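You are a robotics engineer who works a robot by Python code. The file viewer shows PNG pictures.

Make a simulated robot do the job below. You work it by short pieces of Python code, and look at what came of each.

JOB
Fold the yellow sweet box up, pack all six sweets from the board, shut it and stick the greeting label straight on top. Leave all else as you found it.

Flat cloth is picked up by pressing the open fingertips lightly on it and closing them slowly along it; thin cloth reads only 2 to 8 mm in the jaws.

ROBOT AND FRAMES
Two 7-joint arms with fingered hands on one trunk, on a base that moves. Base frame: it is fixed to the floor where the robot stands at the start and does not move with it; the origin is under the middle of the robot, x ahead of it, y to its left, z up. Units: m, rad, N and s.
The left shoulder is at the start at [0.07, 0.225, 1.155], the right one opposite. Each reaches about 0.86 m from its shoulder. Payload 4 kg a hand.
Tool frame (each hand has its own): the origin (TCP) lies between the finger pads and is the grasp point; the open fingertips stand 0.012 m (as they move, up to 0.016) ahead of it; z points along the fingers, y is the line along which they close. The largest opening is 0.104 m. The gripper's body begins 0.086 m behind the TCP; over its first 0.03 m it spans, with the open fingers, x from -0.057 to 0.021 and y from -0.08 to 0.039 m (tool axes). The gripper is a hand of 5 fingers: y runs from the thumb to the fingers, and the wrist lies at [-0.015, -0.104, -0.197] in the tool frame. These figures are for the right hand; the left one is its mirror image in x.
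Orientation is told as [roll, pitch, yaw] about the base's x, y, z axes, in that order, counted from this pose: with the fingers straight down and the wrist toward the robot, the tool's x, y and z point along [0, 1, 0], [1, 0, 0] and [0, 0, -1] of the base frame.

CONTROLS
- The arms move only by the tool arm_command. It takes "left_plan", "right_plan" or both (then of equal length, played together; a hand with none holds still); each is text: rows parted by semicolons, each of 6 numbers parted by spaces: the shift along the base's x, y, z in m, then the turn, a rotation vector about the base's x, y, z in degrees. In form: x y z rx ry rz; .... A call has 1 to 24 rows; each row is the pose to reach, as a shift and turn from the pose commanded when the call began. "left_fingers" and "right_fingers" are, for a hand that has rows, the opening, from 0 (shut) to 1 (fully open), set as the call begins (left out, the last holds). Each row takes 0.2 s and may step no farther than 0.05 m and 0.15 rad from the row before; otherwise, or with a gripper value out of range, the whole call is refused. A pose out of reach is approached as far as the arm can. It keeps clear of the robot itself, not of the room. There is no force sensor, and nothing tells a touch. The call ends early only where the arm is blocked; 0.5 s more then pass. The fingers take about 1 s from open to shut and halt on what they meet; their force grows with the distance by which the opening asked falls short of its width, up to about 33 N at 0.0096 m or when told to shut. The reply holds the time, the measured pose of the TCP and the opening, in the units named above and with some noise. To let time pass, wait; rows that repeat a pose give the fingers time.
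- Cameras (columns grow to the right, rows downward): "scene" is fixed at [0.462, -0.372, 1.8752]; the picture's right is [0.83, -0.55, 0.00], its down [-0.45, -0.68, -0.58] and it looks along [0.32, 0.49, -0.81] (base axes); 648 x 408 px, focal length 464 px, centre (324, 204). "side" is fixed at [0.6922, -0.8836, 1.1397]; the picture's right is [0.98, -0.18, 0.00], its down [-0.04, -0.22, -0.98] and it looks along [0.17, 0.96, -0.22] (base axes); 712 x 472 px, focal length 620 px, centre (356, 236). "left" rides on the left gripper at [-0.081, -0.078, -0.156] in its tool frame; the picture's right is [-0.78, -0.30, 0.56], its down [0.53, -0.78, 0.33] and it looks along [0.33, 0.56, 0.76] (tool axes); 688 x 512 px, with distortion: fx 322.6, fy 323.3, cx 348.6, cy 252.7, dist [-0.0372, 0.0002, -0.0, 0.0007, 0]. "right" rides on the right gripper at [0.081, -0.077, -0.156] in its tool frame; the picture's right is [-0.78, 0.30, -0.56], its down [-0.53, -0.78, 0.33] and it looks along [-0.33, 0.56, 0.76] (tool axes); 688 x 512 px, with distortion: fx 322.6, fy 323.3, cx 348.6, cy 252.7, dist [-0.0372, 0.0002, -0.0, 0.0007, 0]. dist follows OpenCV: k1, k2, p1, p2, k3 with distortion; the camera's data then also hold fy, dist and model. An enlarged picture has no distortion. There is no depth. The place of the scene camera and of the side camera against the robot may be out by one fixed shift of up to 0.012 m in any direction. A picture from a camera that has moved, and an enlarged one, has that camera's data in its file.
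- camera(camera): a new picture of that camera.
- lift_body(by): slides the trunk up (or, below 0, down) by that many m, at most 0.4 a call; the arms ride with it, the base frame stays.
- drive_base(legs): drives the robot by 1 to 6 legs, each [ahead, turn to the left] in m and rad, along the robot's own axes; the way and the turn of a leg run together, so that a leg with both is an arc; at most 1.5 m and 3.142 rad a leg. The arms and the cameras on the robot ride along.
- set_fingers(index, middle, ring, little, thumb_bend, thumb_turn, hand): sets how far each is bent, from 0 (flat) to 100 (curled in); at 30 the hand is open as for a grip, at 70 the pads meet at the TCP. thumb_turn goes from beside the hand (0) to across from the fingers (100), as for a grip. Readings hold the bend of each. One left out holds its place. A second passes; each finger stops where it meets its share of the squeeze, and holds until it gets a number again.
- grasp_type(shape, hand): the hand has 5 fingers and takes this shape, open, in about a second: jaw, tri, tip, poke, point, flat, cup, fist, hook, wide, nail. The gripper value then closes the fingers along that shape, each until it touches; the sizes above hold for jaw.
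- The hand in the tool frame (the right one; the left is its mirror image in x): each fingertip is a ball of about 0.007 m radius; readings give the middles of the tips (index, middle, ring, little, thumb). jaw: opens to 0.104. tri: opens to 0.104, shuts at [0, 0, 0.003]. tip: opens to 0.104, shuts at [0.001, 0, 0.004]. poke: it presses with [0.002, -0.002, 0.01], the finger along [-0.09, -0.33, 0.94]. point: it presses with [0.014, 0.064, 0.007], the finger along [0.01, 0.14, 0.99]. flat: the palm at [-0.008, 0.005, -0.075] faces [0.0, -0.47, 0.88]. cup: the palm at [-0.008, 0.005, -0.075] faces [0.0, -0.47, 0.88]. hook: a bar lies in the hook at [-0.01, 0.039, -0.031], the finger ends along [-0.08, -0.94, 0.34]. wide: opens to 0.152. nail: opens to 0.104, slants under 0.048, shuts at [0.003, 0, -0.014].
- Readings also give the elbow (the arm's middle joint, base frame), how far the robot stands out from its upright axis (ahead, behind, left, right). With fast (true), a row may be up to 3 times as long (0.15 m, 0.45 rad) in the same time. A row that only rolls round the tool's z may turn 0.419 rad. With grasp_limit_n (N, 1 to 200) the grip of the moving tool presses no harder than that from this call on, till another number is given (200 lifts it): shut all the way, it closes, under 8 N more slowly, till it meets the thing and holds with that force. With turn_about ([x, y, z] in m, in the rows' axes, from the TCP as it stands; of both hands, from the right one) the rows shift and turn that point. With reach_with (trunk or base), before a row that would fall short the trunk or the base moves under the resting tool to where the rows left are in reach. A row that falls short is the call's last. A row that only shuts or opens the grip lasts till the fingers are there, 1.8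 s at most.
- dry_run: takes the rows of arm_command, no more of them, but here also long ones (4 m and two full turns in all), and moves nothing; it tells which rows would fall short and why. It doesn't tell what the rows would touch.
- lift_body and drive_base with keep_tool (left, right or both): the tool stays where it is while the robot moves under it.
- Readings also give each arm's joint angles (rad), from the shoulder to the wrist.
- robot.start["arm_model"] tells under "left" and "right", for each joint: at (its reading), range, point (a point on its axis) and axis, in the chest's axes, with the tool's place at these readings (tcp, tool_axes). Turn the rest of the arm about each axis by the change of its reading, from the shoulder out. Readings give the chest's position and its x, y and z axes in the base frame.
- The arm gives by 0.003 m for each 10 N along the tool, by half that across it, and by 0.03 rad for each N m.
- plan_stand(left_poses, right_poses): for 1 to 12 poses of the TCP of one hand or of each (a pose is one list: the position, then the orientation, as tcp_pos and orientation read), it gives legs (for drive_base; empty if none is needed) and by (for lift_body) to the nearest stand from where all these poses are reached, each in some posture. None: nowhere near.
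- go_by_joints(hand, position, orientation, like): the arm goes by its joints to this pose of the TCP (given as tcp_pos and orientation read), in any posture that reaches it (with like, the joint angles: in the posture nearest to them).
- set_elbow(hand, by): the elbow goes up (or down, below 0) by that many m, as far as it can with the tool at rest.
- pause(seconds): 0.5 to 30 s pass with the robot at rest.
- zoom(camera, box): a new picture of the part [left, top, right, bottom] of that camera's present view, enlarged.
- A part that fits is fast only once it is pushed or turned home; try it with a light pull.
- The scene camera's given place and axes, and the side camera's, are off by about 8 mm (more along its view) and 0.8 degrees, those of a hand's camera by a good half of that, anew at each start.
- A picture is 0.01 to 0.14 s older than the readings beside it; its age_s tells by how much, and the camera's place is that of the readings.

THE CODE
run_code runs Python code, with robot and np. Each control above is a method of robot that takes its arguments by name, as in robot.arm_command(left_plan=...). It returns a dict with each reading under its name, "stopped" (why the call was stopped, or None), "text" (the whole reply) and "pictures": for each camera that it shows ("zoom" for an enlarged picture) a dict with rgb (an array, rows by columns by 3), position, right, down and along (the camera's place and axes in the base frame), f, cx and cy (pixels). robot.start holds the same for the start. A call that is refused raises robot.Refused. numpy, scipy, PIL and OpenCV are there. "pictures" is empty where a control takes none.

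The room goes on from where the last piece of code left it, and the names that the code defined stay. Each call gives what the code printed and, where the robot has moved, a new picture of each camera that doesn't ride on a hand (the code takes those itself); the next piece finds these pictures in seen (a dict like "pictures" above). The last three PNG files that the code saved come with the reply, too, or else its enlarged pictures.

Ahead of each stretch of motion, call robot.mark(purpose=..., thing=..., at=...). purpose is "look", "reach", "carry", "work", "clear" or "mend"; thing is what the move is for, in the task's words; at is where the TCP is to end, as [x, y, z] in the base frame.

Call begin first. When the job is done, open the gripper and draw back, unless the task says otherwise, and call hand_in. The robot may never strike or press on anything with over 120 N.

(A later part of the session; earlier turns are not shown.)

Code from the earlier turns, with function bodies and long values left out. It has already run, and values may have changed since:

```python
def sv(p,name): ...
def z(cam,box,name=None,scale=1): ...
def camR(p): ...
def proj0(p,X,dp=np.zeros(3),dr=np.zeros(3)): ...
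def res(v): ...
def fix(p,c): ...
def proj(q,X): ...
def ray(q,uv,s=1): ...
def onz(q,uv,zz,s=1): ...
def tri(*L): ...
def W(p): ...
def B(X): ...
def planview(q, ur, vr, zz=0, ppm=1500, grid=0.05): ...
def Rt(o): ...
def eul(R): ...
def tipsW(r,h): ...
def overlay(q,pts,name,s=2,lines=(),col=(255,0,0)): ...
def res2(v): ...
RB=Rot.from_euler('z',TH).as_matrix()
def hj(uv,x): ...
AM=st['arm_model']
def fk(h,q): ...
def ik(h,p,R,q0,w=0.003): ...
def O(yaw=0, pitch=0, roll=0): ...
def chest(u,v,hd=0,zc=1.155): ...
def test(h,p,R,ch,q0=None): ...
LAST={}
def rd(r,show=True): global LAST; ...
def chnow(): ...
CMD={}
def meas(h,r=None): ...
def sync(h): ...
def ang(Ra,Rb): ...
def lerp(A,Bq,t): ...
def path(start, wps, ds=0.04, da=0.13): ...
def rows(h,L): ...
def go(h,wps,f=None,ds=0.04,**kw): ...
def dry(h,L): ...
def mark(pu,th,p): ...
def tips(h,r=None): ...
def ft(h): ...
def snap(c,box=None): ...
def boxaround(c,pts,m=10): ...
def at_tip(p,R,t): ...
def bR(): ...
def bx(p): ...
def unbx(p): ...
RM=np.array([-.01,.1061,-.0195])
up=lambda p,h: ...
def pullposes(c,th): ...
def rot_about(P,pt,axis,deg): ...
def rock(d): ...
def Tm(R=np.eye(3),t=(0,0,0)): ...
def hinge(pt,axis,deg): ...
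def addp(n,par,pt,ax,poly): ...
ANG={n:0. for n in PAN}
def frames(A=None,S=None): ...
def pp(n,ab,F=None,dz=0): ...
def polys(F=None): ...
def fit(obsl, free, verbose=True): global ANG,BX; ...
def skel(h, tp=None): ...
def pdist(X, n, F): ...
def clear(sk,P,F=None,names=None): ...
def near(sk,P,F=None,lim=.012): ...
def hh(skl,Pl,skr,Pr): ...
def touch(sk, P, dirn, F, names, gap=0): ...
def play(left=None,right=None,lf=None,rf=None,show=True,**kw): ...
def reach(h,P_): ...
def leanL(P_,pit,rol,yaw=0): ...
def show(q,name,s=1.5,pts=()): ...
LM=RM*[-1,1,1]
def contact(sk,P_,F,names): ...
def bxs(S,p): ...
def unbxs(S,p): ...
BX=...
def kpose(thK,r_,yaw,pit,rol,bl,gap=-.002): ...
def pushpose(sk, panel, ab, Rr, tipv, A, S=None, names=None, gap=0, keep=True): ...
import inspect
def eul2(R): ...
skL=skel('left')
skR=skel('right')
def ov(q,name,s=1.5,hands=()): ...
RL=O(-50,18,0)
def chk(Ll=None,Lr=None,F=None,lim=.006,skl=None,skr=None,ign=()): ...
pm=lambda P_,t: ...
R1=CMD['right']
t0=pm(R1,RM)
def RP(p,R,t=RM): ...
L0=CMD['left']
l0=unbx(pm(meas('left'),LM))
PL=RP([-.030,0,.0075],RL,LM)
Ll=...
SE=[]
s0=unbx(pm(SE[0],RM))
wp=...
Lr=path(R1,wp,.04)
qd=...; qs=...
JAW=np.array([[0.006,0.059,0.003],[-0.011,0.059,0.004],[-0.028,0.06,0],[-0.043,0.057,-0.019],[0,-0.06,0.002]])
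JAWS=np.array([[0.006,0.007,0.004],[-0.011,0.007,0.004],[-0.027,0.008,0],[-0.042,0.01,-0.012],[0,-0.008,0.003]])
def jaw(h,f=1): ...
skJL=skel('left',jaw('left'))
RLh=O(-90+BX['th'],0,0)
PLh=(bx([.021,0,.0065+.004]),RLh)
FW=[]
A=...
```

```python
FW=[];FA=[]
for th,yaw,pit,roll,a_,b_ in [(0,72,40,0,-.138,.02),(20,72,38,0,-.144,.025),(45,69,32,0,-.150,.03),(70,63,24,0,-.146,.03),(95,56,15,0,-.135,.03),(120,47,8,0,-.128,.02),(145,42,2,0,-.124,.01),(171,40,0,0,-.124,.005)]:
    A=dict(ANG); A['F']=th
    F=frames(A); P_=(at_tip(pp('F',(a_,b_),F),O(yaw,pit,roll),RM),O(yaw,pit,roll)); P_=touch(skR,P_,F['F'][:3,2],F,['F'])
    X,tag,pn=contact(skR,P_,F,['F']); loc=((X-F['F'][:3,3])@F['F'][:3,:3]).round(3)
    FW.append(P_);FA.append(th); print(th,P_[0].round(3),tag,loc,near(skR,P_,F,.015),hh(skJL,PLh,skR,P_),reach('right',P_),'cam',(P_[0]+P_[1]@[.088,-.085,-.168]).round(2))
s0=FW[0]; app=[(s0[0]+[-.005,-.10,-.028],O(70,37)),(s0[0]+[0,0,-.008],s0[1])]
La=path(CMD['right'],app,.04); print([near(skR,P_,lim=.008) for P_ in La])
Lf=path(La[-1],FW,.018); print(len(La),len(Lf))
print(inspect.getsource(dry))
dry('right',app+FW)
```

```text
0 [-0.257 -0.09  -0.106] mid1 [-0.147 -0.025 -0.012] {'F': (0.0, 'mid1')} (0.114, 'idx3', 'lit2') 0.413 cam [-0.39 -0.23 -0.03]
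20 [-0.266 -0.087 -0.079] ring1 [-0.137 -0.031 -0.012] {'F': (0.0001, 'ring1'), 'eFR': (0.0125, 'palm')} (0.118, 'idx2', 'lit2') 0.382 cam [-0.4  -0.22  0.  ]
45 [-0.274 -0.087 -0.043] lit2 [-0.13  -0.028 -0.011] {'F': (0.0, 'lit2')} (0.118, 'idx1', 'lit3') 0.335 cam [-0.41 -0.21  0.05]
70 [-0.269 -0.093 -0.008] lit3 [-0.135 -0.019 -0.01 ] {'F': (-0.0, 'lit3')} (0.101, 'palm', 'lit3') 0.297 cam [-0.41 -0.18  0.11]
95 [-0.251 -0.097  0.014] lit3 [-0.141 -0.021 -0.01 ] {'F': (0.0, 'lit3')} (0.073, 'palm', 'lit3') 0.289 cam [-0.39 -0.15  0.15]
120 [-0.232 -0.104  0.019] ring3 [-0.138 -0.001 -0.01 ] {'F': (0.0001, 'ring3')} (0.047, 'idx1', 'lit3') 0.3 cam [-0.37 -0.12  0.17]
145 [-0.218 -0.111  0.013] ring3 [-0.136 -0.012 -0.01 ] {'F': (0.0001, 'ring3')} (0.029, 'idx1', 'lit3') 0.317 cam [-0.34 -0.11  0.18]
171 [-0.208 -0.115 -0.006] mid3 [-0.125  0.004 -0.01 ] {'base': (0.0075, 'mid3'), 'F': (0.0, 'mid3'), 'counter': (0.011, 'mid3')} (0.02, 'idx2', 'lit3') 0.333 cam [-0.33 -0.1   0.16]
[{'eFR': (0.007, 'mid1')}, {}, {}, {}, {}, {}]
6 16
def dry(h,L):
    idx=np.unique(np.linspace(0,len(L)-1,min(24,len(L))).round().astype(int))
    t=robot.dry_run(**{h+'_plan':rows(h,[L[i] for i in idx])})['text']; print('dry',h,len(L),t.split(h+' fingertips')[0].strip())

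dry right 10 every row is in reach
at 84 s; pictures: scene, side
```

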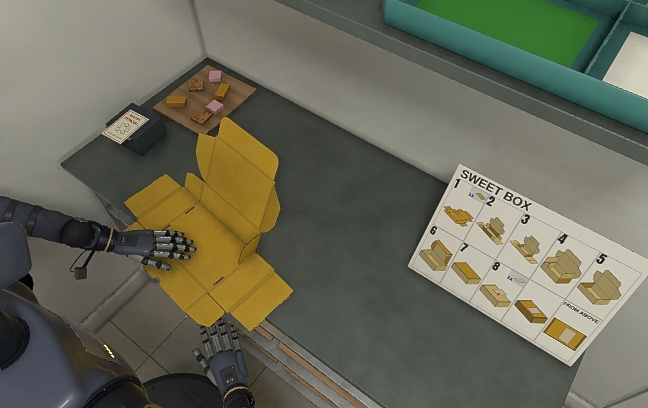

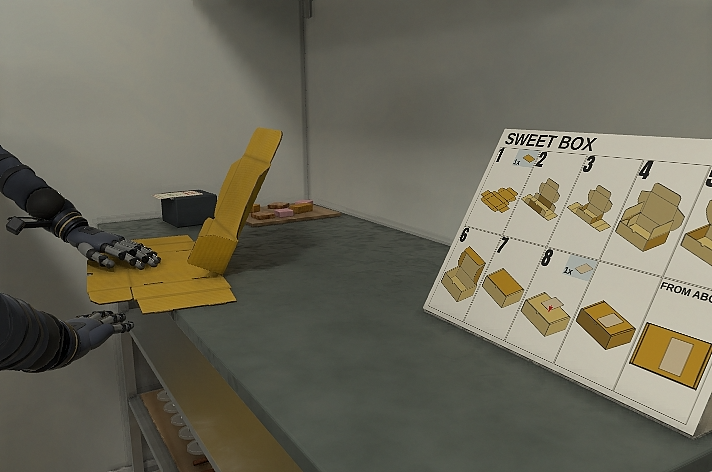

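```python
FW=[]
for th,yaw,pit,roll,a_,b_ in [(0,72,40,0,-.138,.02),(20,72,38,0,-.144,.025),(45,69,32,0,-.150,.03),(70,63,24,0,-.141,.03),(95,56,15,0,-.126,.03),(120,47,8,0,-.118,.02),(145,42,2,0,-.116,.01),(171,40,0,0,-.120,.005)]:
    A=dict(ANG); A['F']=th
    F=frames(A); P_=(at_tip(pp('F',(a_,b_),F),O(yaw,pit,roll),RM),O(yaw,pit,roll)); P_=touch(skR,P_,F['F'][:3,2],F,['F'])
    X,tag,pn=contact(skR,P_,F,['F']); loc=((X-F['F'][:3,3])@F['F'][:3,:3]).round(3)
    FW.append(P_); print(th,tag,loc,near(skR,P_,F,.012),hh(skJL,PLh,skR,P_),reach('right',P_))
Lm=(bx([.008,.025,.035]),RLh)
Ll=path(CMD['left'],[(CMD['left'][0]+[.008,0,.028],O(-56,15)),Lm],.04)
print([near(skL,P_,lim=.006) for P_ in Ll],[reach('left',P_) for P_ in Ll])
mark('reach','base and front wall of the sweet box',PLh[0])
r=play(left=Ll,right=La,show=False)
if play.ok:
    rd(robot.grasp_type(shape='jaw',hand='left'),False)
    r=go('left',[(PLh[0]+[0,0,.006],RLh),(PLh[0]-[0,0,.006],RLh,.012)],ds=.03)
    print(unbx(tips('left')).round(4)); ft('left')
    qs=snap('scene',[110,110,370,350]); show(qs,'a.png',1.5)
```

```text
0 mid1 [-0.147 -0.025 -0.012] {'F': (0.0, 'mid1')} (0.114, 'idx3', 'lit2') 0.413
20 ring1 [-0.137 -0.031 -0.012] {'F': (0.0001, 'ring1')} (0.118, 'idx2', 'lit2') 0.382
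45 lit2 [-0.13  -0.028 -0.011] {'F': (0.0, 'lit2')} (0.118, 'idx1', 'lit3') 0.335
70 lit3 [-0.13  -0.019 -0.01 ] {'F': (-0.0, 'lit3')} (0.1, 'idx1', 'lit3') 0.301
95 lit3 [-0.132 -0.021 -0.01 ] {'F': (0.0, 'lit3')} (0.076, 'idx1', 'lit3') 0.293
120 ring3 [-0.128 -0.001 -0.01 ] {'F': (0.0001, 'ring3')} (0.053, 'idx1', 'lit3') 0.302
145 ring3 [-0.128 -0.012 -0.01 ] {'F': (0.0001, 'ring3')} (0.036, 'idx1', 'lit3') 0.316
171 mid3 [-0.121  0.004 -0.01 ] {'base': (0.0069, 'mid3'), 'F': (0.0, 'mid3'), 'counter': (0.0104, 'mid3')} (0.024, 'idx2', 'lit3') 0.331
[{}, {}, {}, {}, {}, {}, {}] [0.312, 0.324, 0.34, 0.359, 0.38, 0.403, 0.427]
t 88.3 stopped: None chest [-0.541 -0.2    0.332]
  left [-0.0708 -0.0645  0.0092] ypr [-96.3   0.6   0.6] w 0.0968 q [ 1.38  0.87 -1.7   1.74  1.96 -0.9  -1.04] el [-0.24  0.26  0.28]
  right [-0.2601 -0.088  -0.1159] ypr [71.8 40.1  0.3] w 0.0 q [ 0.36  0.55 -1.5   1.84  1.89  0.14 -1.44] el [-0.37 -0.58  0.06]
  err left [-0.0005  0.0005  0.0047] [-0.7 -0.5 -0.1]
[[ 0.0143 -0.0569  0.0075]
 [ 0.0317 -0.0597  0.0066]
 [ 0.0477 -0.0594  0.0101]
 [ 0.0629 -0.058   0.0287]
 [ 0.0206  0.0604  0.0058]]
left jaw [31.0, 30.0, 30.0, 30.0, 34.0, 97.0] [[-0.006, 0.0573, 0.0022], [0.0114, 0.0601, 0.0033], [0.0274, 0.0598, 0.0], [0.0428, 0.0586, -0.0185], [0.0, -0.06, 0.0027]]
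at 89 s; pictures: scene, side, a.png
```

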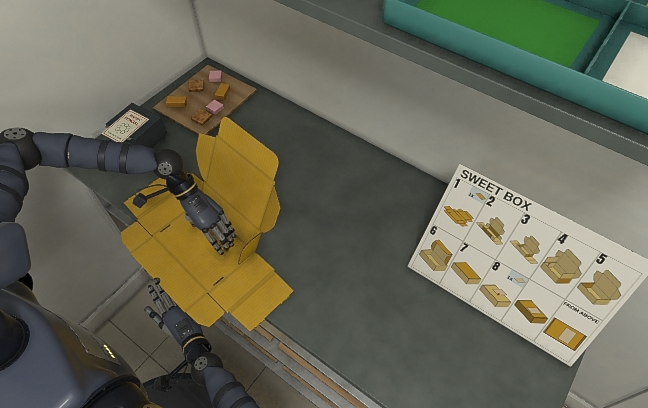

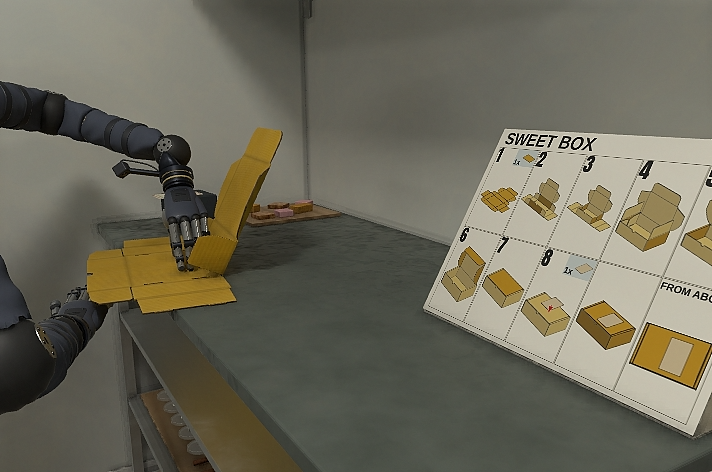

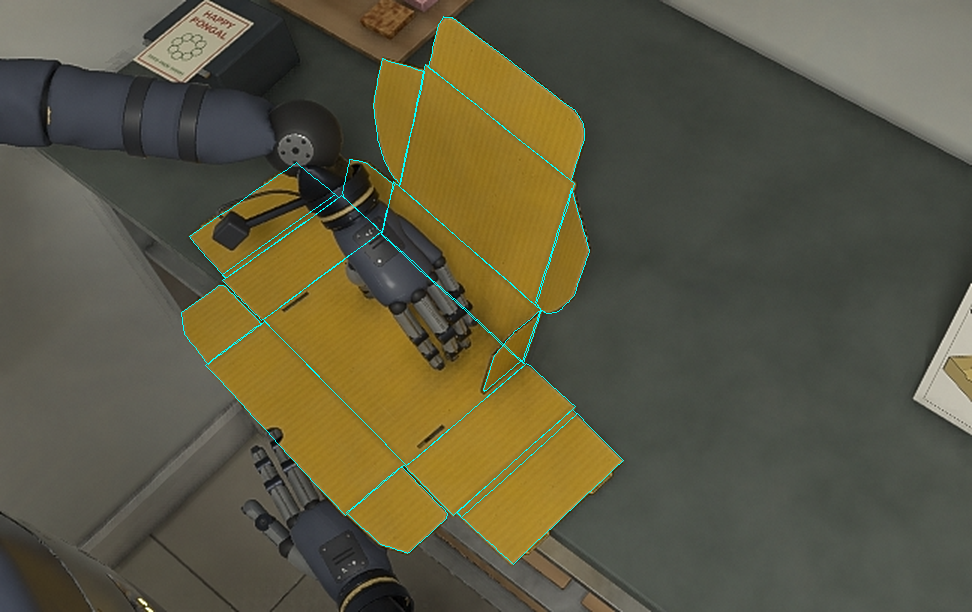

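```python
mark('work','front wall of the sweet box',FW[-1][0])
r=play(right=path(CMD['right'],FW[:6],.02))
ANG['F']=120
qs=snap('scene',[110,110,370,350]); qd=snap('side',[60,80,340,340]); show(qs,'a.png',1.5); show(qd,'b.png',1.5)
```

```text
TEXT: ['right hand out of reach, approached as far as the arm can: row 8 (row 8: joint 5 at its end (1 is at the shoulder); short by 0.01 m and 0.087 rad)']
STOPPED None
synced right
t 91.6 stopped: None chest [-0.542 -0.2    0.332]
  left [-0.0695 -0.0657  0.0165] ypr [-96.5   1.3   1.1] w 0.0958 q [ 1.38  0.88 -1.69  1.75  1.98 -0.9  -1.05] el [-0.25  0.27  0.29]
  right [-0.2711 -0.0929 -0.0145] ypr [62.6 22.7  0.5] w 0.0 q [ 1.36  0.19 -2.28  2.29  2.86  1.09 -1.39] el [-0.15 -0.47  0.25]
  err right [0. 0. 0.] [0. 0. 0.]
at 93 s; pictures: scene, side, a.png, b.png
```

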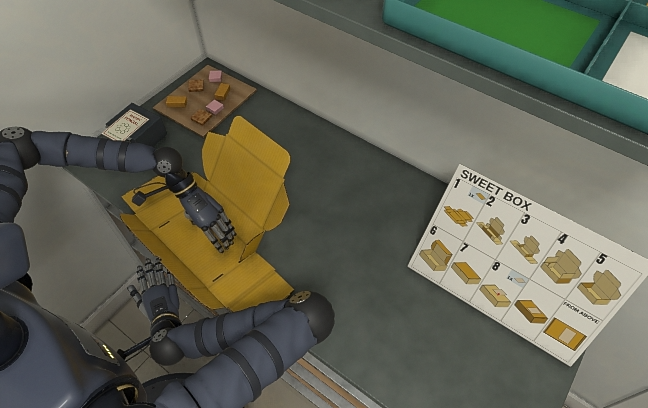

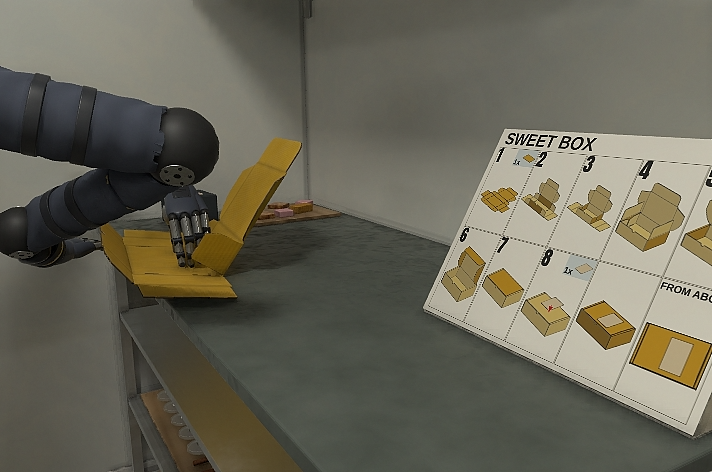

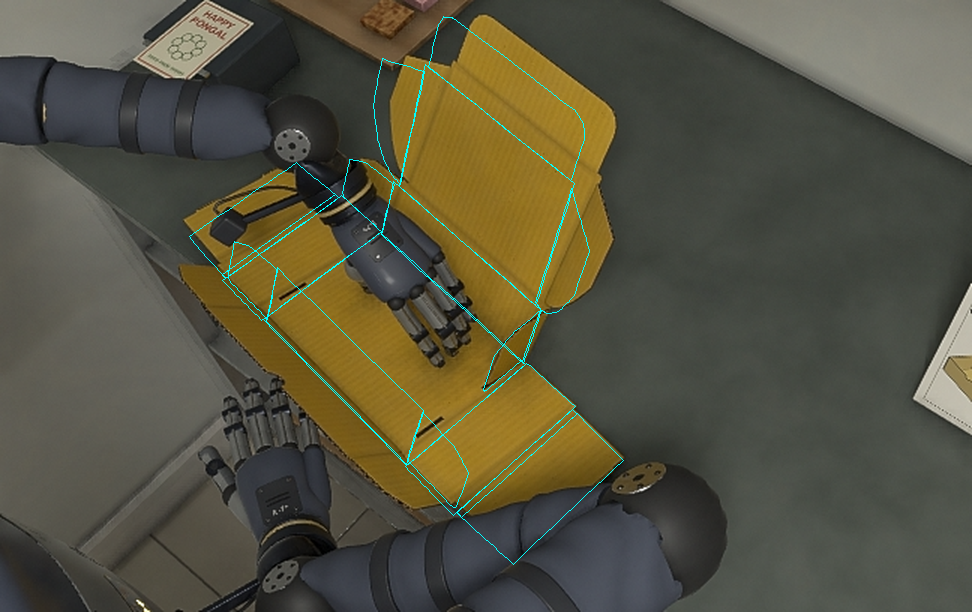

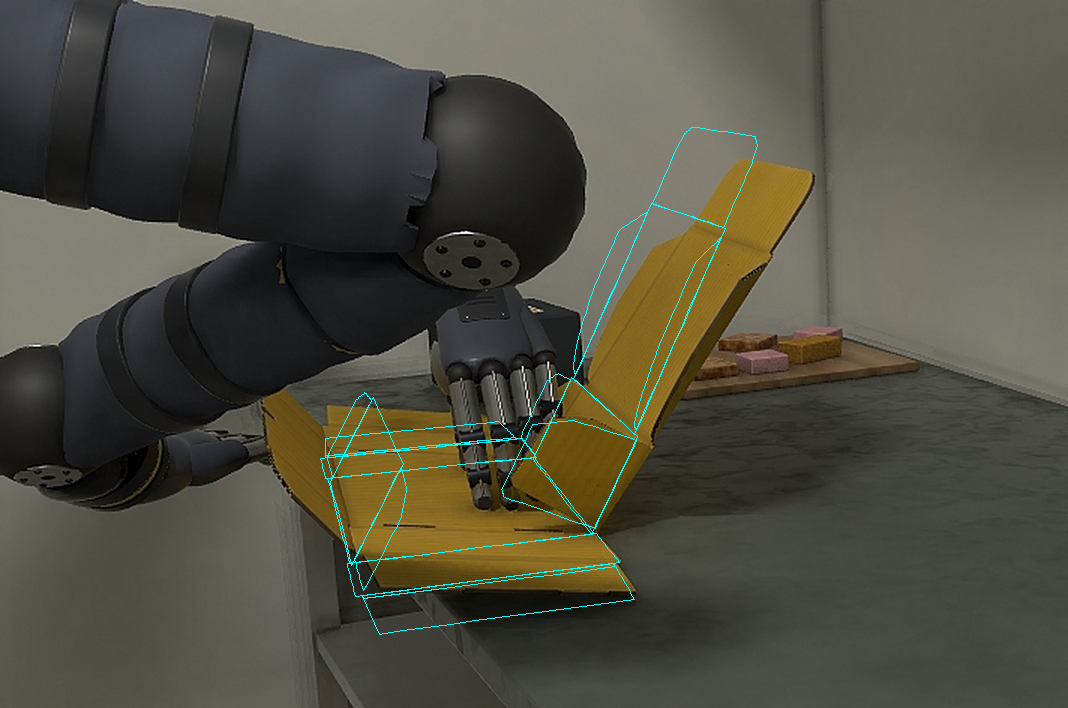

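```python
ANG['F']=15
back=[FW[2],FW[1],(FW[0][0]+[-.012,-.01,-.035],FW[0][1])]
mark('mend','front wall of the sweet box',back[-1][0])
Lr=path(CMD['right'],back,.035)
r=play(right=Lr,left=path(CMD['left'],[(CMD['left'][0]-[0,0,.009],None,.002)]))
print(AM['right']['range'] if 'range' in AM['right'] else AM['right'].keys())
print(unbx(tips('left')).round(4))
qs=snap('scene',[110,110,370,350]); qd=snap('side',[60,80,340,340]); show(qs,'a.png',1.5); show(qd,'b.png',1.5)
```

```text
t 95.6 stopped: None chest [-0.541 -0.2    0.332]
  left [-0.0688 -0.066   0.0079] ypr [-96.3   1.6   0.9] w 0.093 q [ 1.36  0.87 -1.69  1.74  1.98 -0.89 -1.06] el [-0.25  0.26  0.28]
  right [-0.2635 -0.1002 -0.14  ] ypr [71.9 40.6 -0.3] w 0.0 q [ 0.84  0.43 -2.17  1.76  1.73  0.65 -0.93] el [-0.25 -0.55  0.12]
  err left [ 0.0015 -0.001   0.0124] [-1.7 -0.7 -0.1]
  err right [ 0.0054 -0.      0.0013] [ 0.5 -0.4 -0.2]
[[-1.15192, 2.96706], [-0.40143, 2.56563], [-2.56563, 2.56563], [0.03491, 2.51327], [-2.86234, 2.86234], [-2.00713, 2.00713], [-3.00197, 3.00197]]
[[ 0.0159 -0.0587  0.008 ]
 [ 0.0341 -0.0607  0.0059]
 [ 0.0499 -0.0606  0.01  ]
 [ 0.065  -0.0589  0.0287]
 [ 0.0219  0.0579  0.0056]]
at 97 s; pictures: scene, side, a.png, b.png
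```

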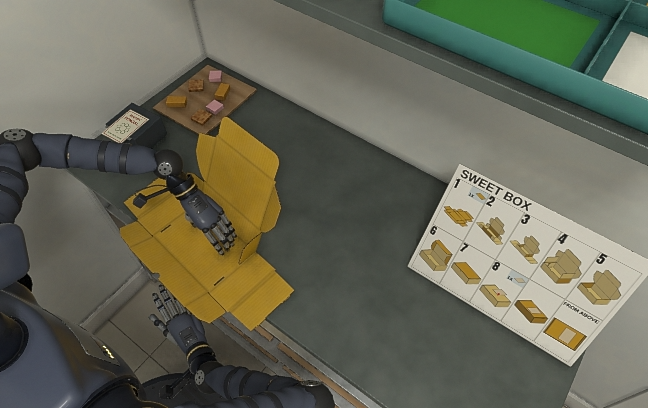

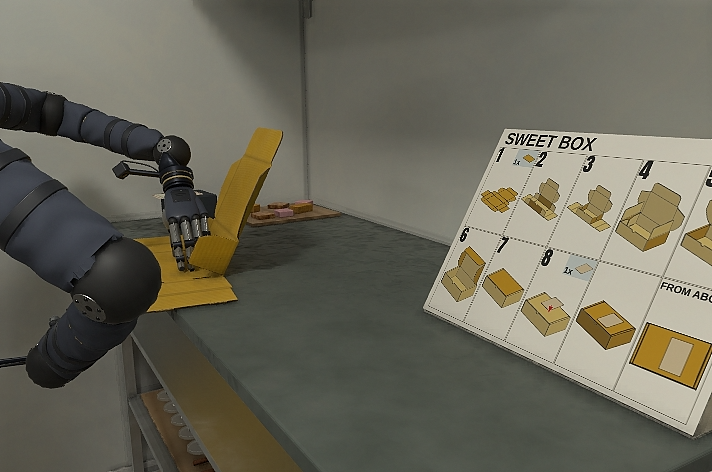

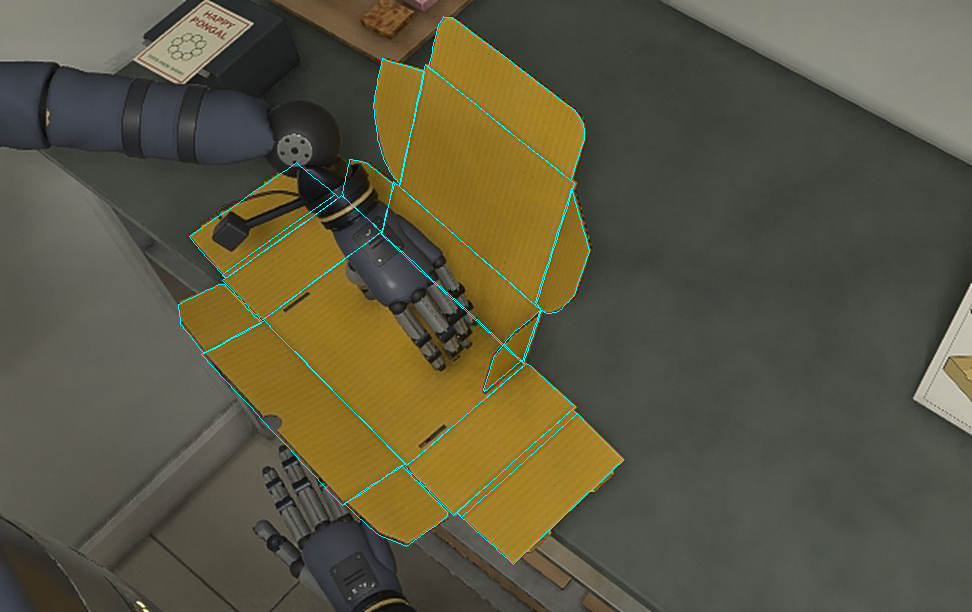

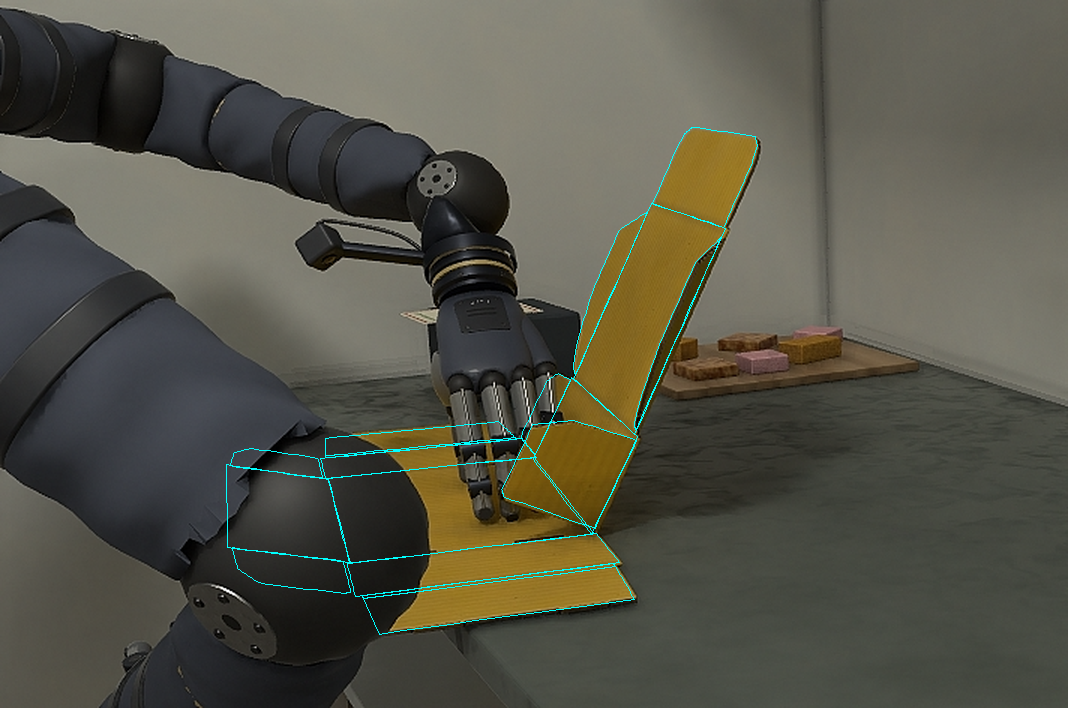

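```python
def qnow(h): return np.array(LAST[h+'_joint angles'])
def fkB(h,q,ch=None):
    c,Rc=ch or chnow(); p,R,pts=fk(h,q); return (c+Rc@p,Rc@R),pts@Rc.T+c
q0=qnow('right'); ch=chnow(); print(fkB('right',q0)[0][0],meas('right')[0])
for dp in ([0,0,0],[-.02,-.04,-.02],[0,-.08,-.01]):
  for seed in ([0.36,0.55,-1.5,1.84,-1.25,-.14,1.70],[.1,.6,-1.2,1.84,-2.2,-.14,2.6],[.7,.45,-2.,1.76,-1.4,-.6,2.2]):
    Pt=(meas('right')[0]+dp,meas('right')[1])
    q1,e,el,wr=test('right',Pt[0],Pt[1],ch,np.array(seed))
    tr=[fkB('right',q0+(q1-q0)*t)[0] for t in np.linspace(0,1,15)]
    d=np.array([pm(P_,RM)-pm(tr[0],RM) for P_ in tr])
    cl=min(min(v[0] for v in clear(skR,P_).values()) for P_ in tr)
    print(dp,q1.round(2),round(e,4),el.round(2),'dev',d.min(0).round(3),d.max(0).round(3),'clear',cl)
```

```text
[-0.2628 -0.0999 -0.1395] [-0.2635 -0.1002 -0.14  ]
[0, 0, 0] [ 0.48  0.55 -1.69  1.76 -1.65 -0.29  2.17] 0.0003 [-0.34 -0.58  0.07] dev [-0.135  0.    -0.053] [0.    0.017 0.036] clear 0.0425
[0, 0, 0] [ 0.24  0.55 -1.39  1.76 -2.25 -0.09  2.6 ] 0.0 [-0.4  -0.58  0.05] dev [-0.141 -0.    -0.024] [0.    0.031 0.067] clear 0.033
[0, 0, 0] [ 0.75  0.48 -2.05  1.76 -1.47 -0.55  2.18] 0.0 [-0.28 -0.56  0.11] dev [-0.148 -0.007 -0.103] [0.    0.012 0.015] clear 0.0446
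[-0.02, -0.04, -0.02] [ 0.55  0.62 -1.87  1.75 -1.8  -0.45  2.35] 0.0002 [-0.33 -0.6   0.09] dev [-0.147 -0.04  -0.104] [0.    0.007 0.02 ] clear 0.0446
[-0.02, -0.04, -0.02] [ 0.27  0.65 -1.5   1.75 -2.32 -0.23  2.7 ] 0.0001 [-0.4  -0.61  0.07] dev [-0.143 -0.04  -0.066] [0.    0.011 0.045] clear 0.039
[-0.02, -0.04, -0.02] [ 0.74  0.55 -2.13  1.75 -1.62 -0.63  2.3 ] 0.0 [-0.29 -0.58  0.11] dev [-0.157 -0.043 -0.136] [0.    0.006 0.009] clear 0.0446
[0, -0.08, -0.01] [ 0.67  0.71 -1.96  1.79 -1.89 -0.5   2.5 ] 0.0002 [-0.32 -0.63  0.12] dev [-0.135 -0.08  -0.114] [0.    0.003 0.016] clear 0.0446
[0, -0.08, -0.01] [ 0.37  0.76 -1.57  1.79 -2.37 -0.3   2.83] 0.0001 [-0.38 -0.64  0.1 ] dev [-0.13  -0.08  -0.077] [0.    0.005 0.037] clear 0.0401
[0, -0.08, -0.01] [ 0.84  0.64 -2.2   1.79 -1.72 -0.65  2.44] 0.0001 [-0.28 -0.61  0.14] dev [-0.144 -0.08  -0.142] [0.002 0.003 0.008] clear 0.0429
at 97 s; pictures: none, as the robot has not moved
```

```python
rd(robot.set_elbow(hand='right',by=-.065))
q0=qnow('right'); ch=chnow(); Pt=meas('right')
seed=q0.copy(); seed[4]-=np.pi; seed[5]*=-1; seed[6]+=np.pi
for sd in (seed,np.array([0.36,0.55,-1.5,1.76,-1.6,-.14,2.1])):
    q1,e,el,wr=test('right',Pt[0],Pt[1],ch,sd)
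    tr=[fkB('right',q0+(q1-q0)*t)[0] for t in np.linspace(0,1,15)]
    d=np.array([pm(P_,RM)-pm(tr[0],RM) for P_ in tr])
    print(q1.round(2),round(e,4),el.round(2),'dev',d.min(0).round(3),d.max(0).round(3),'clear',min(min(v[0] for v in clear(skR,P_).values()) for P_ in tr))
```

```text
t 99.9 stopped: None chest [-0.542 -0.2    0.332]
  left [-0.0689 -0.0663  0.0078] ypr [-96.1   1.5   0.9] w 0.093 q [ 1.36  0.87 -1.69  1.74  1.98 -0.89 -1.06] el [-0.25  0.26  0.28]
  right [-0.2636 -0.0995 -0.1401] ypr [72.1 40.5 -0.3] w 0.0 q [ 0.36  0.56 -1.55  1.76  1.32  0.19 -0.88] el [-0.37 -0.58  0.06]
[ 0.36  0.56 -1.54  1.76 -1.82 -0.19  2.26] 0.0 [-0.37 -0.58  0.06] dev [-0.041  0.    -0.038] [0.    0.009 0.002] clear 0.0454
[ 0.41  0.55 -1.61  1.76 -1.74 -0.23  2.21] 0.0001 [-0.36 -0.58  0.07] dev [-0.044  0.    -0.044] [0.    0.01  0.001] clear 0.0454
at 100 s; pictures: scene, side
```

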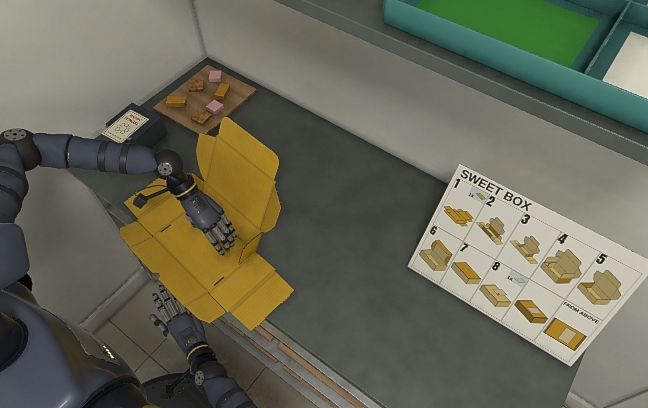

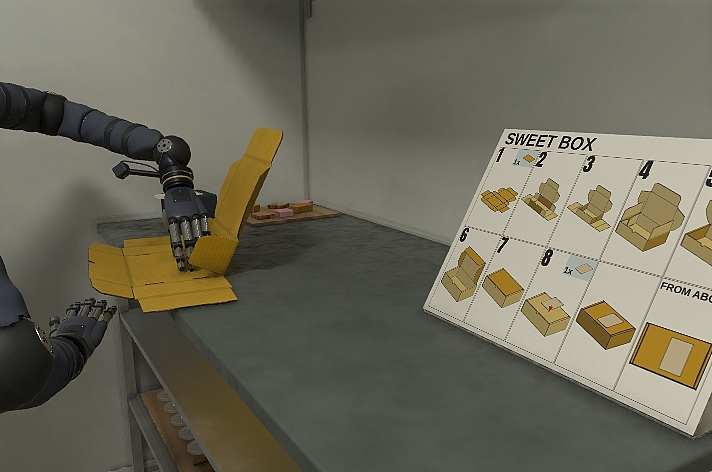

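```python
def gbj(h,P_,like):
    o=eul(RB@P_[1]); assert np.allclose(Rt(o),RB@P_[1],atol=1e-6)
    r=robot.go_by_joints(hand=h,position=W(P_[0]).tolist(),orientation=list(map(float,o)),like=list(map(float,like))); rd(r); CMD[h]=P_; return r
Pt=FW[0]; q1,e,el,wr=test('right',Pt[0],Pt[1],ch,np.array([0.40,0.55,-1.55,1.84,-1.25,-.16,1.70]))
tr=[fkB('right',q0+(q1-q0)*t)[0] for t in np.linspace(0,1,15)]
cl=min(min(v[0] for v in clear(skR,P_).values()) for P_ in tr); print(q1.round(2),cl)
if cl>.008:
    gbj('right',Pt,q1)
    Lf=path(CMD['right'],FW[1:],.02); dry('right',Lf)
    q=qnow('right')
    for P_ in FW: q,e,el,wr=test('right',P_[0],P_[1],ch,q); print(q.round(2),round(e,4),el.round(2))
```

```text
[ 0.44  0.56 -1.57  1.86 -1.19 -0.19  1.69] 0.018
t 106.0 stopped: None chest [-0.542 -0.201  0.33 ]
  left [-0.0686 -0.0662  0.0082] ypr [-96.3   1.7   0.9] w 0.0922 q [ 1.36  0.87 -1.69  1.74  1.98 -0.89 -1.06] el [-0.25  0.26  0.28]
  right [-0.256  -0.09   -0.1052] ypr [72.4 39.9 -0.2] w 0.0 q [ 0.46  0.56 -1.6   1.87 -1.18 -0.21  1.7 ] el [-0.34 -0.58  0.07]
dry right 13 every row is in reach
[ 0.45  0.56 -1.59  1.86 -1.2  -0.2   1.71] 0.0 [-0.35 -0.58  0.07]
[ 0.65  0.55 -1.79  1.98 -0.89 -0.38  1.53] 0.0001 [-0.3  -0.58  0.1 ]
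[ 0.84  0.5  -1.93  2.16 -0.52 -0.67  1.33] 0.0001 [-0.26 -0.57  0.13]
[ 0.97  0.42 -1.93  2.29 -0.21 -0.95  1.24] 0.0001 [-0.22 -0.55  0.15]
[ 1.06  0.33 -1.85  2.31  0.09 -1.19  1.22] 0.0 [-0.2  -0.52  0.17]
[ 1.08  0.26 -1.77  2.28  0.27 -1.38  1.27] 0.0 [-0.19 -0.49  0.18]
[ 1.1   0.24 -1.71  2.23  0.41 -1.45  1.28] 0.0 [-0.18 -0.48  0.18]
[ 1.09  0.25 -1.71  2.18  0.43 -1.43  1.27] 0.0 [-0.19 -0.49  0.18]
at 107 s; pictures: scene, side
```

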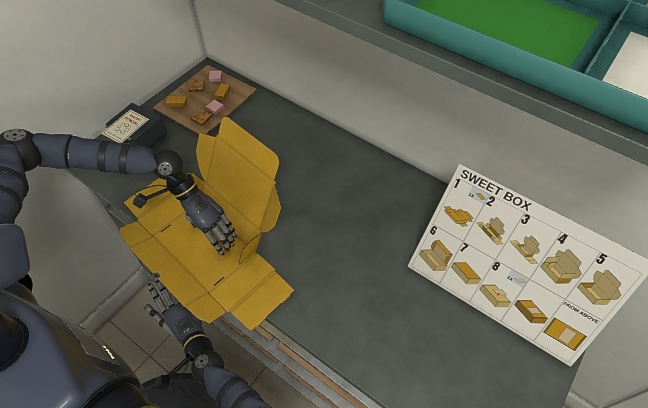

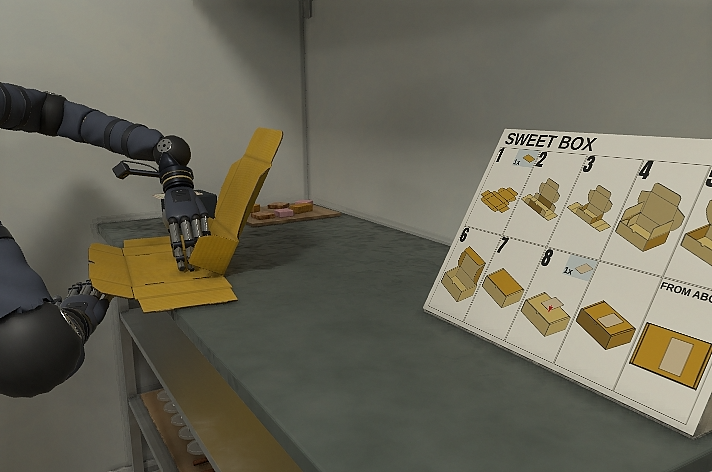

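```python
mark('work','front wall of the sweet box',FW[-1][0])
r=play(right=path(CMD['right'],FW[1:6],.02))
ANG['F']=120
qs=snap('scene',[110,110,370,350]); qd=snap('side',[60,80,340,340]); show(qs,'a.png',1.5); show(qd,'b.png',1.5)
```

```text
t 109.6 stopped: None chest [-0.542 -0.2    0.33 ]
  left [-0.0686 -0.0662  0.0077] ypr [-96.3   1.2   0.9] w 0.0908 q [ 1.37  0.87 -1.69  1.74  1.97 -0.89 -1.05] el [-0.25  0.26  0.29]
  right [-0.2395 -0.1036  0.0113] ypr [47.9  8.  -0.5] w 0.0 q [ 1.1   0.26 -1.78  2.3   0.27 -1.39  1.27] el [-0.18 -0.49  0.18]
  err right [-0.0026 -0.0004  0.0012] [-0.3 -0.4  0.9]
at 111 s; pictures: scene, side, a.png, b.png
```

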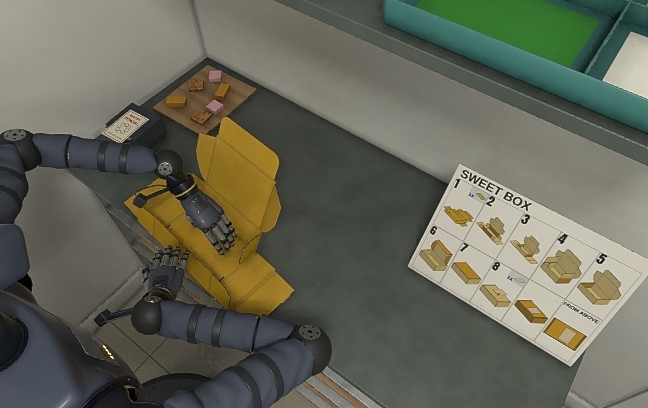

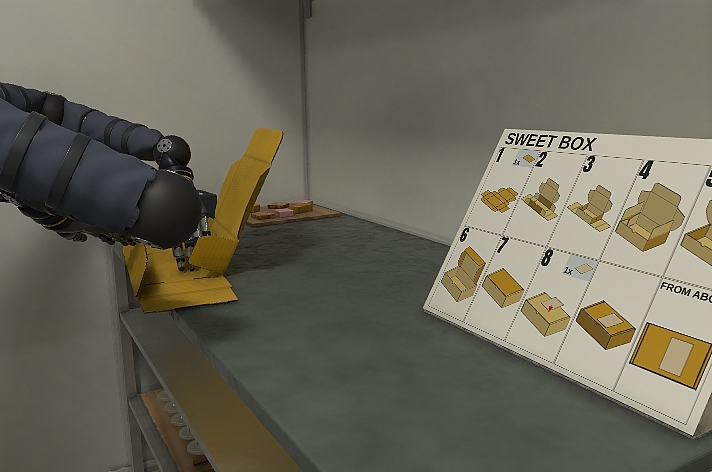

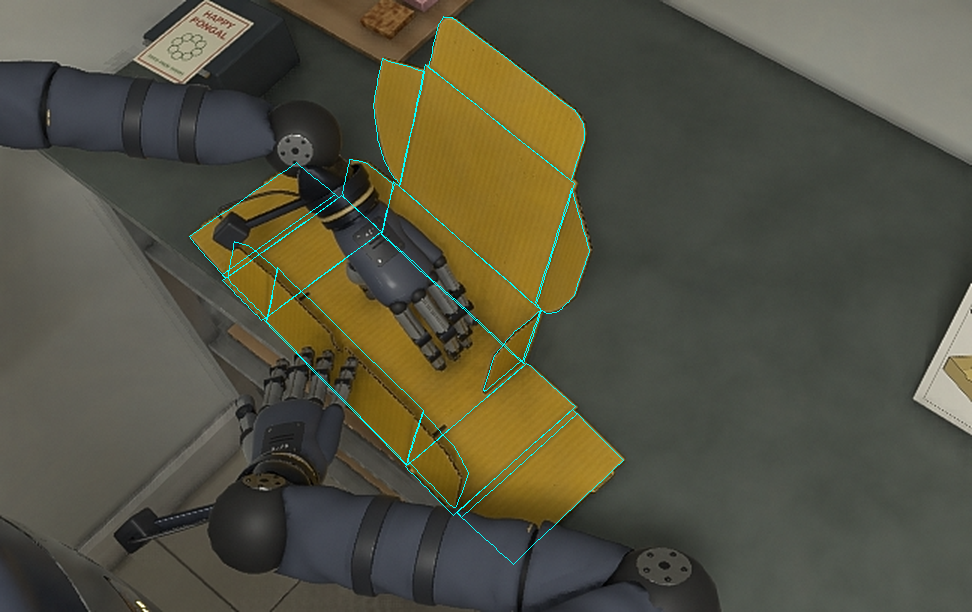

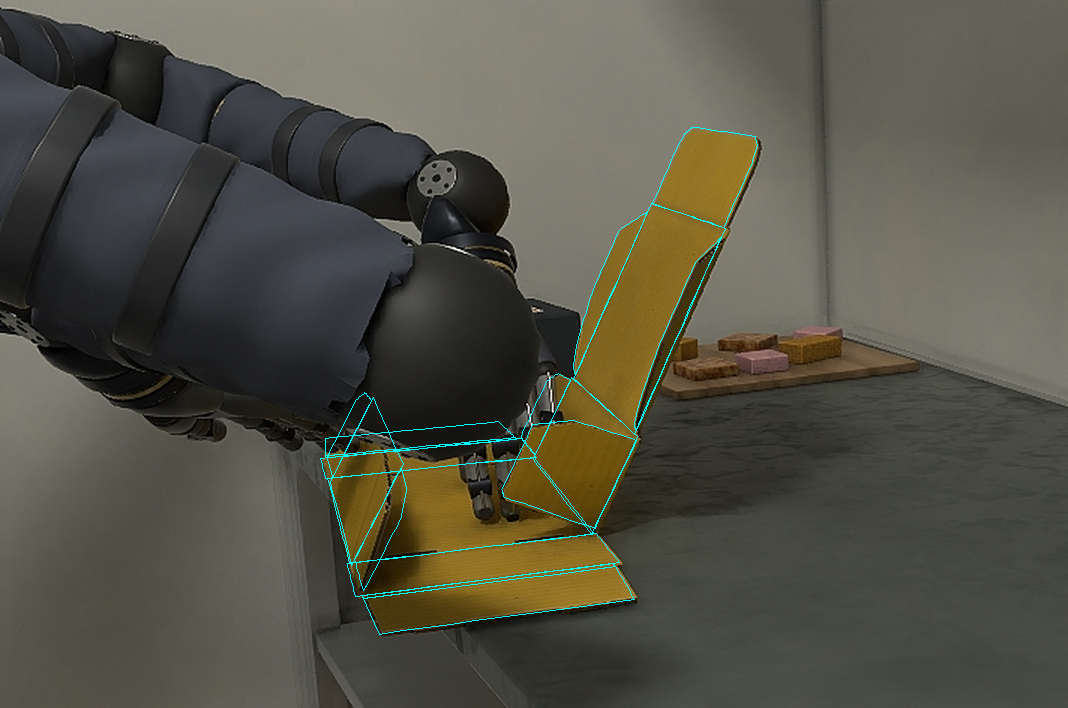

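```python
r=play(right=path(CMD['right'],FW[6:]+[(FW[7][0]+[.002,0,-.008],None,.006)],.016))
ANG['F']=171
print(unbx(tips('right')).round(4))
qs=snap('scene',[110,110,370,350]); q=snap('left'); show(qs,'a.png',1.5); show(q,'b.png',1.3)
```

```text
t 114.3 stopped: None chest [-0.545 -0.2    0.332]
  left [-0.0689 -0.0665  0.009 ] ypr [-96.1   1.3   1.4] w 0.0909 q [ 1.36  0.87 -1.7   1.73  1.97 -0.88 -1.05] el [-0.24  0.26  0.28]
  right [-0.2177 -0.1113 -0.0038] ypr [42.5  4.5 -0.6] w 0.0 q [ 1.1   0.26 -1.75  2.22  0.34 -1.4   1.28] el [-0.19 -0.49  0.18]
  err right [-0.0078  0.0034  0.0105] [ 2.6 -3.8  2.5]
[[-0.0672  0.0163  0.0277]
 [-0.0448  0.013   0.0259]
 [-0.0326 -0.0068  0.0361]
 [-0.032  -0.0436  0.0382]
 [-0.1164  0.0039  0.047 ]]
at 115 s; pictures: scene, side, a.png, b.png
```

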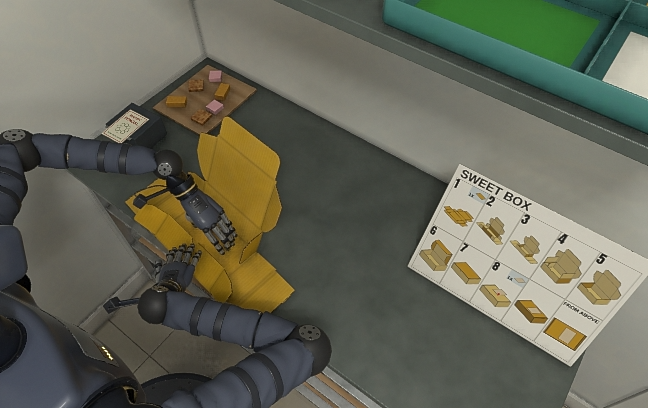

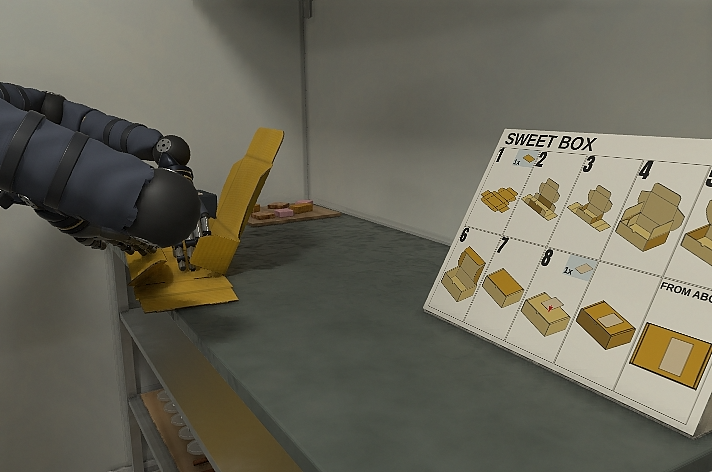

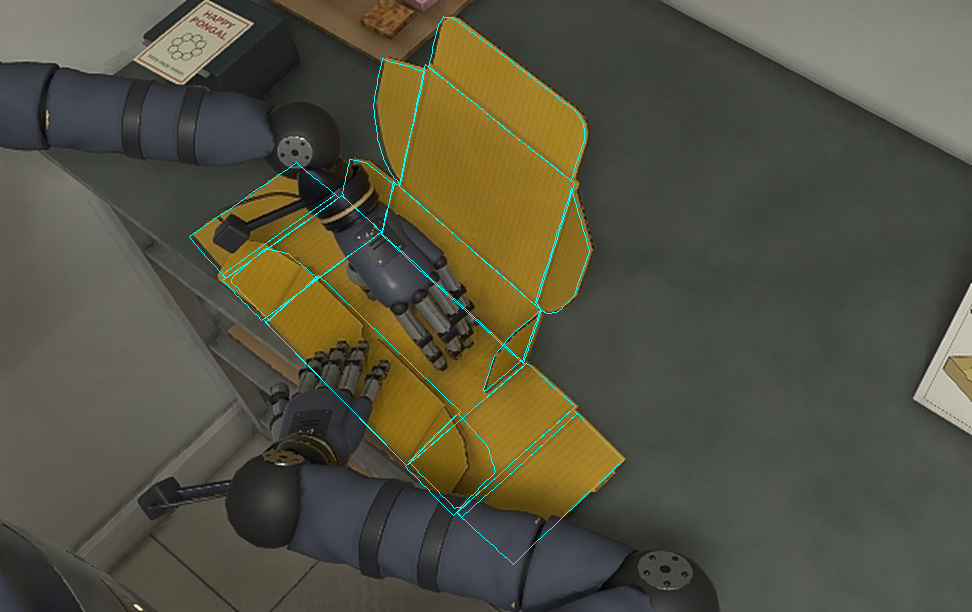

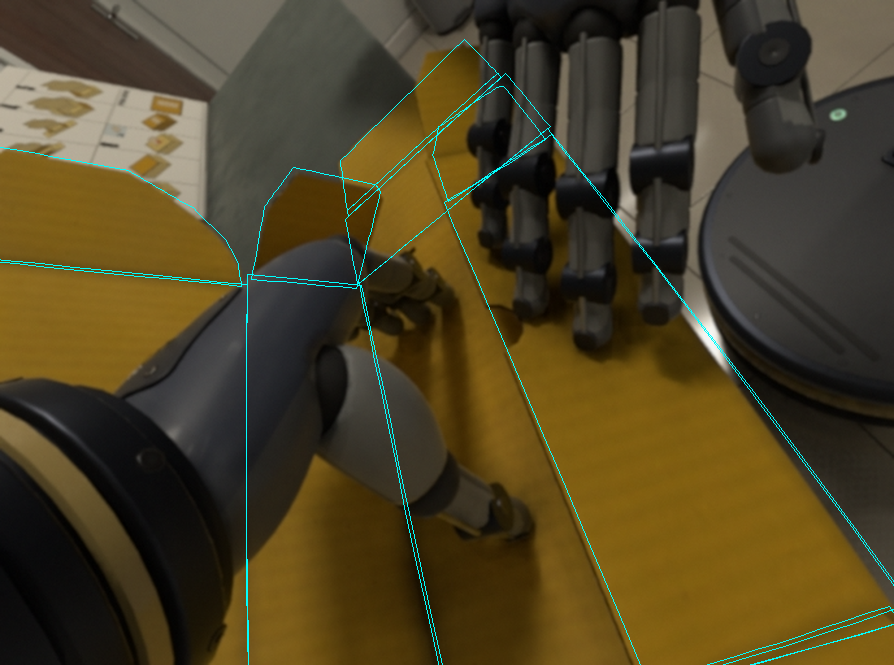

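```python
q5=snap('scene',[150,230,250,320]); 
for th in (145,150,155,160,165):
    A=dict(ANG);A['F']=th;F=frames(A)
    print(th,(proj(qs,W(pp('F',(-.147,-.1155),F)))[0]*1.5).round(0),(proj(qs,W(pp('F',(-.147,.1155),F)))[0]*1.5).round(0),(proj(q,W(pp('F',(-.147,.05),F)))[0]*1.3).round(0),near(skR,meas('right'),F).get('F'))
ANG['F']=155; ANG['eFR']=-20; ANG['eFL']=-20
show(q5,'a.png',1.5); q6=snap('side',[110,220,210,320]); show(q6,'b.png',1.3); q7=snap('right'); show(q7,'c.png',1.3)
```

```text
145 [447. 406.] [302. 267.] [555. 451.] (-0.0078, 'ring3')
150 [450. 406.] [306. 268.] [552. 458.] (-0.0046, 'ring3')
155 [454. 407.] [310. 269.] [552. 463.] (-0.0, 'ring3')
160 [456. 408.] [313. 271.] [553. 467.] (0.0045, 'ring3')
165 [459. 410.] [316. 273.] [556. 471.] (0.0086, 'mid3')
at 119 s; pictures: a.png, b.png, c.png
```

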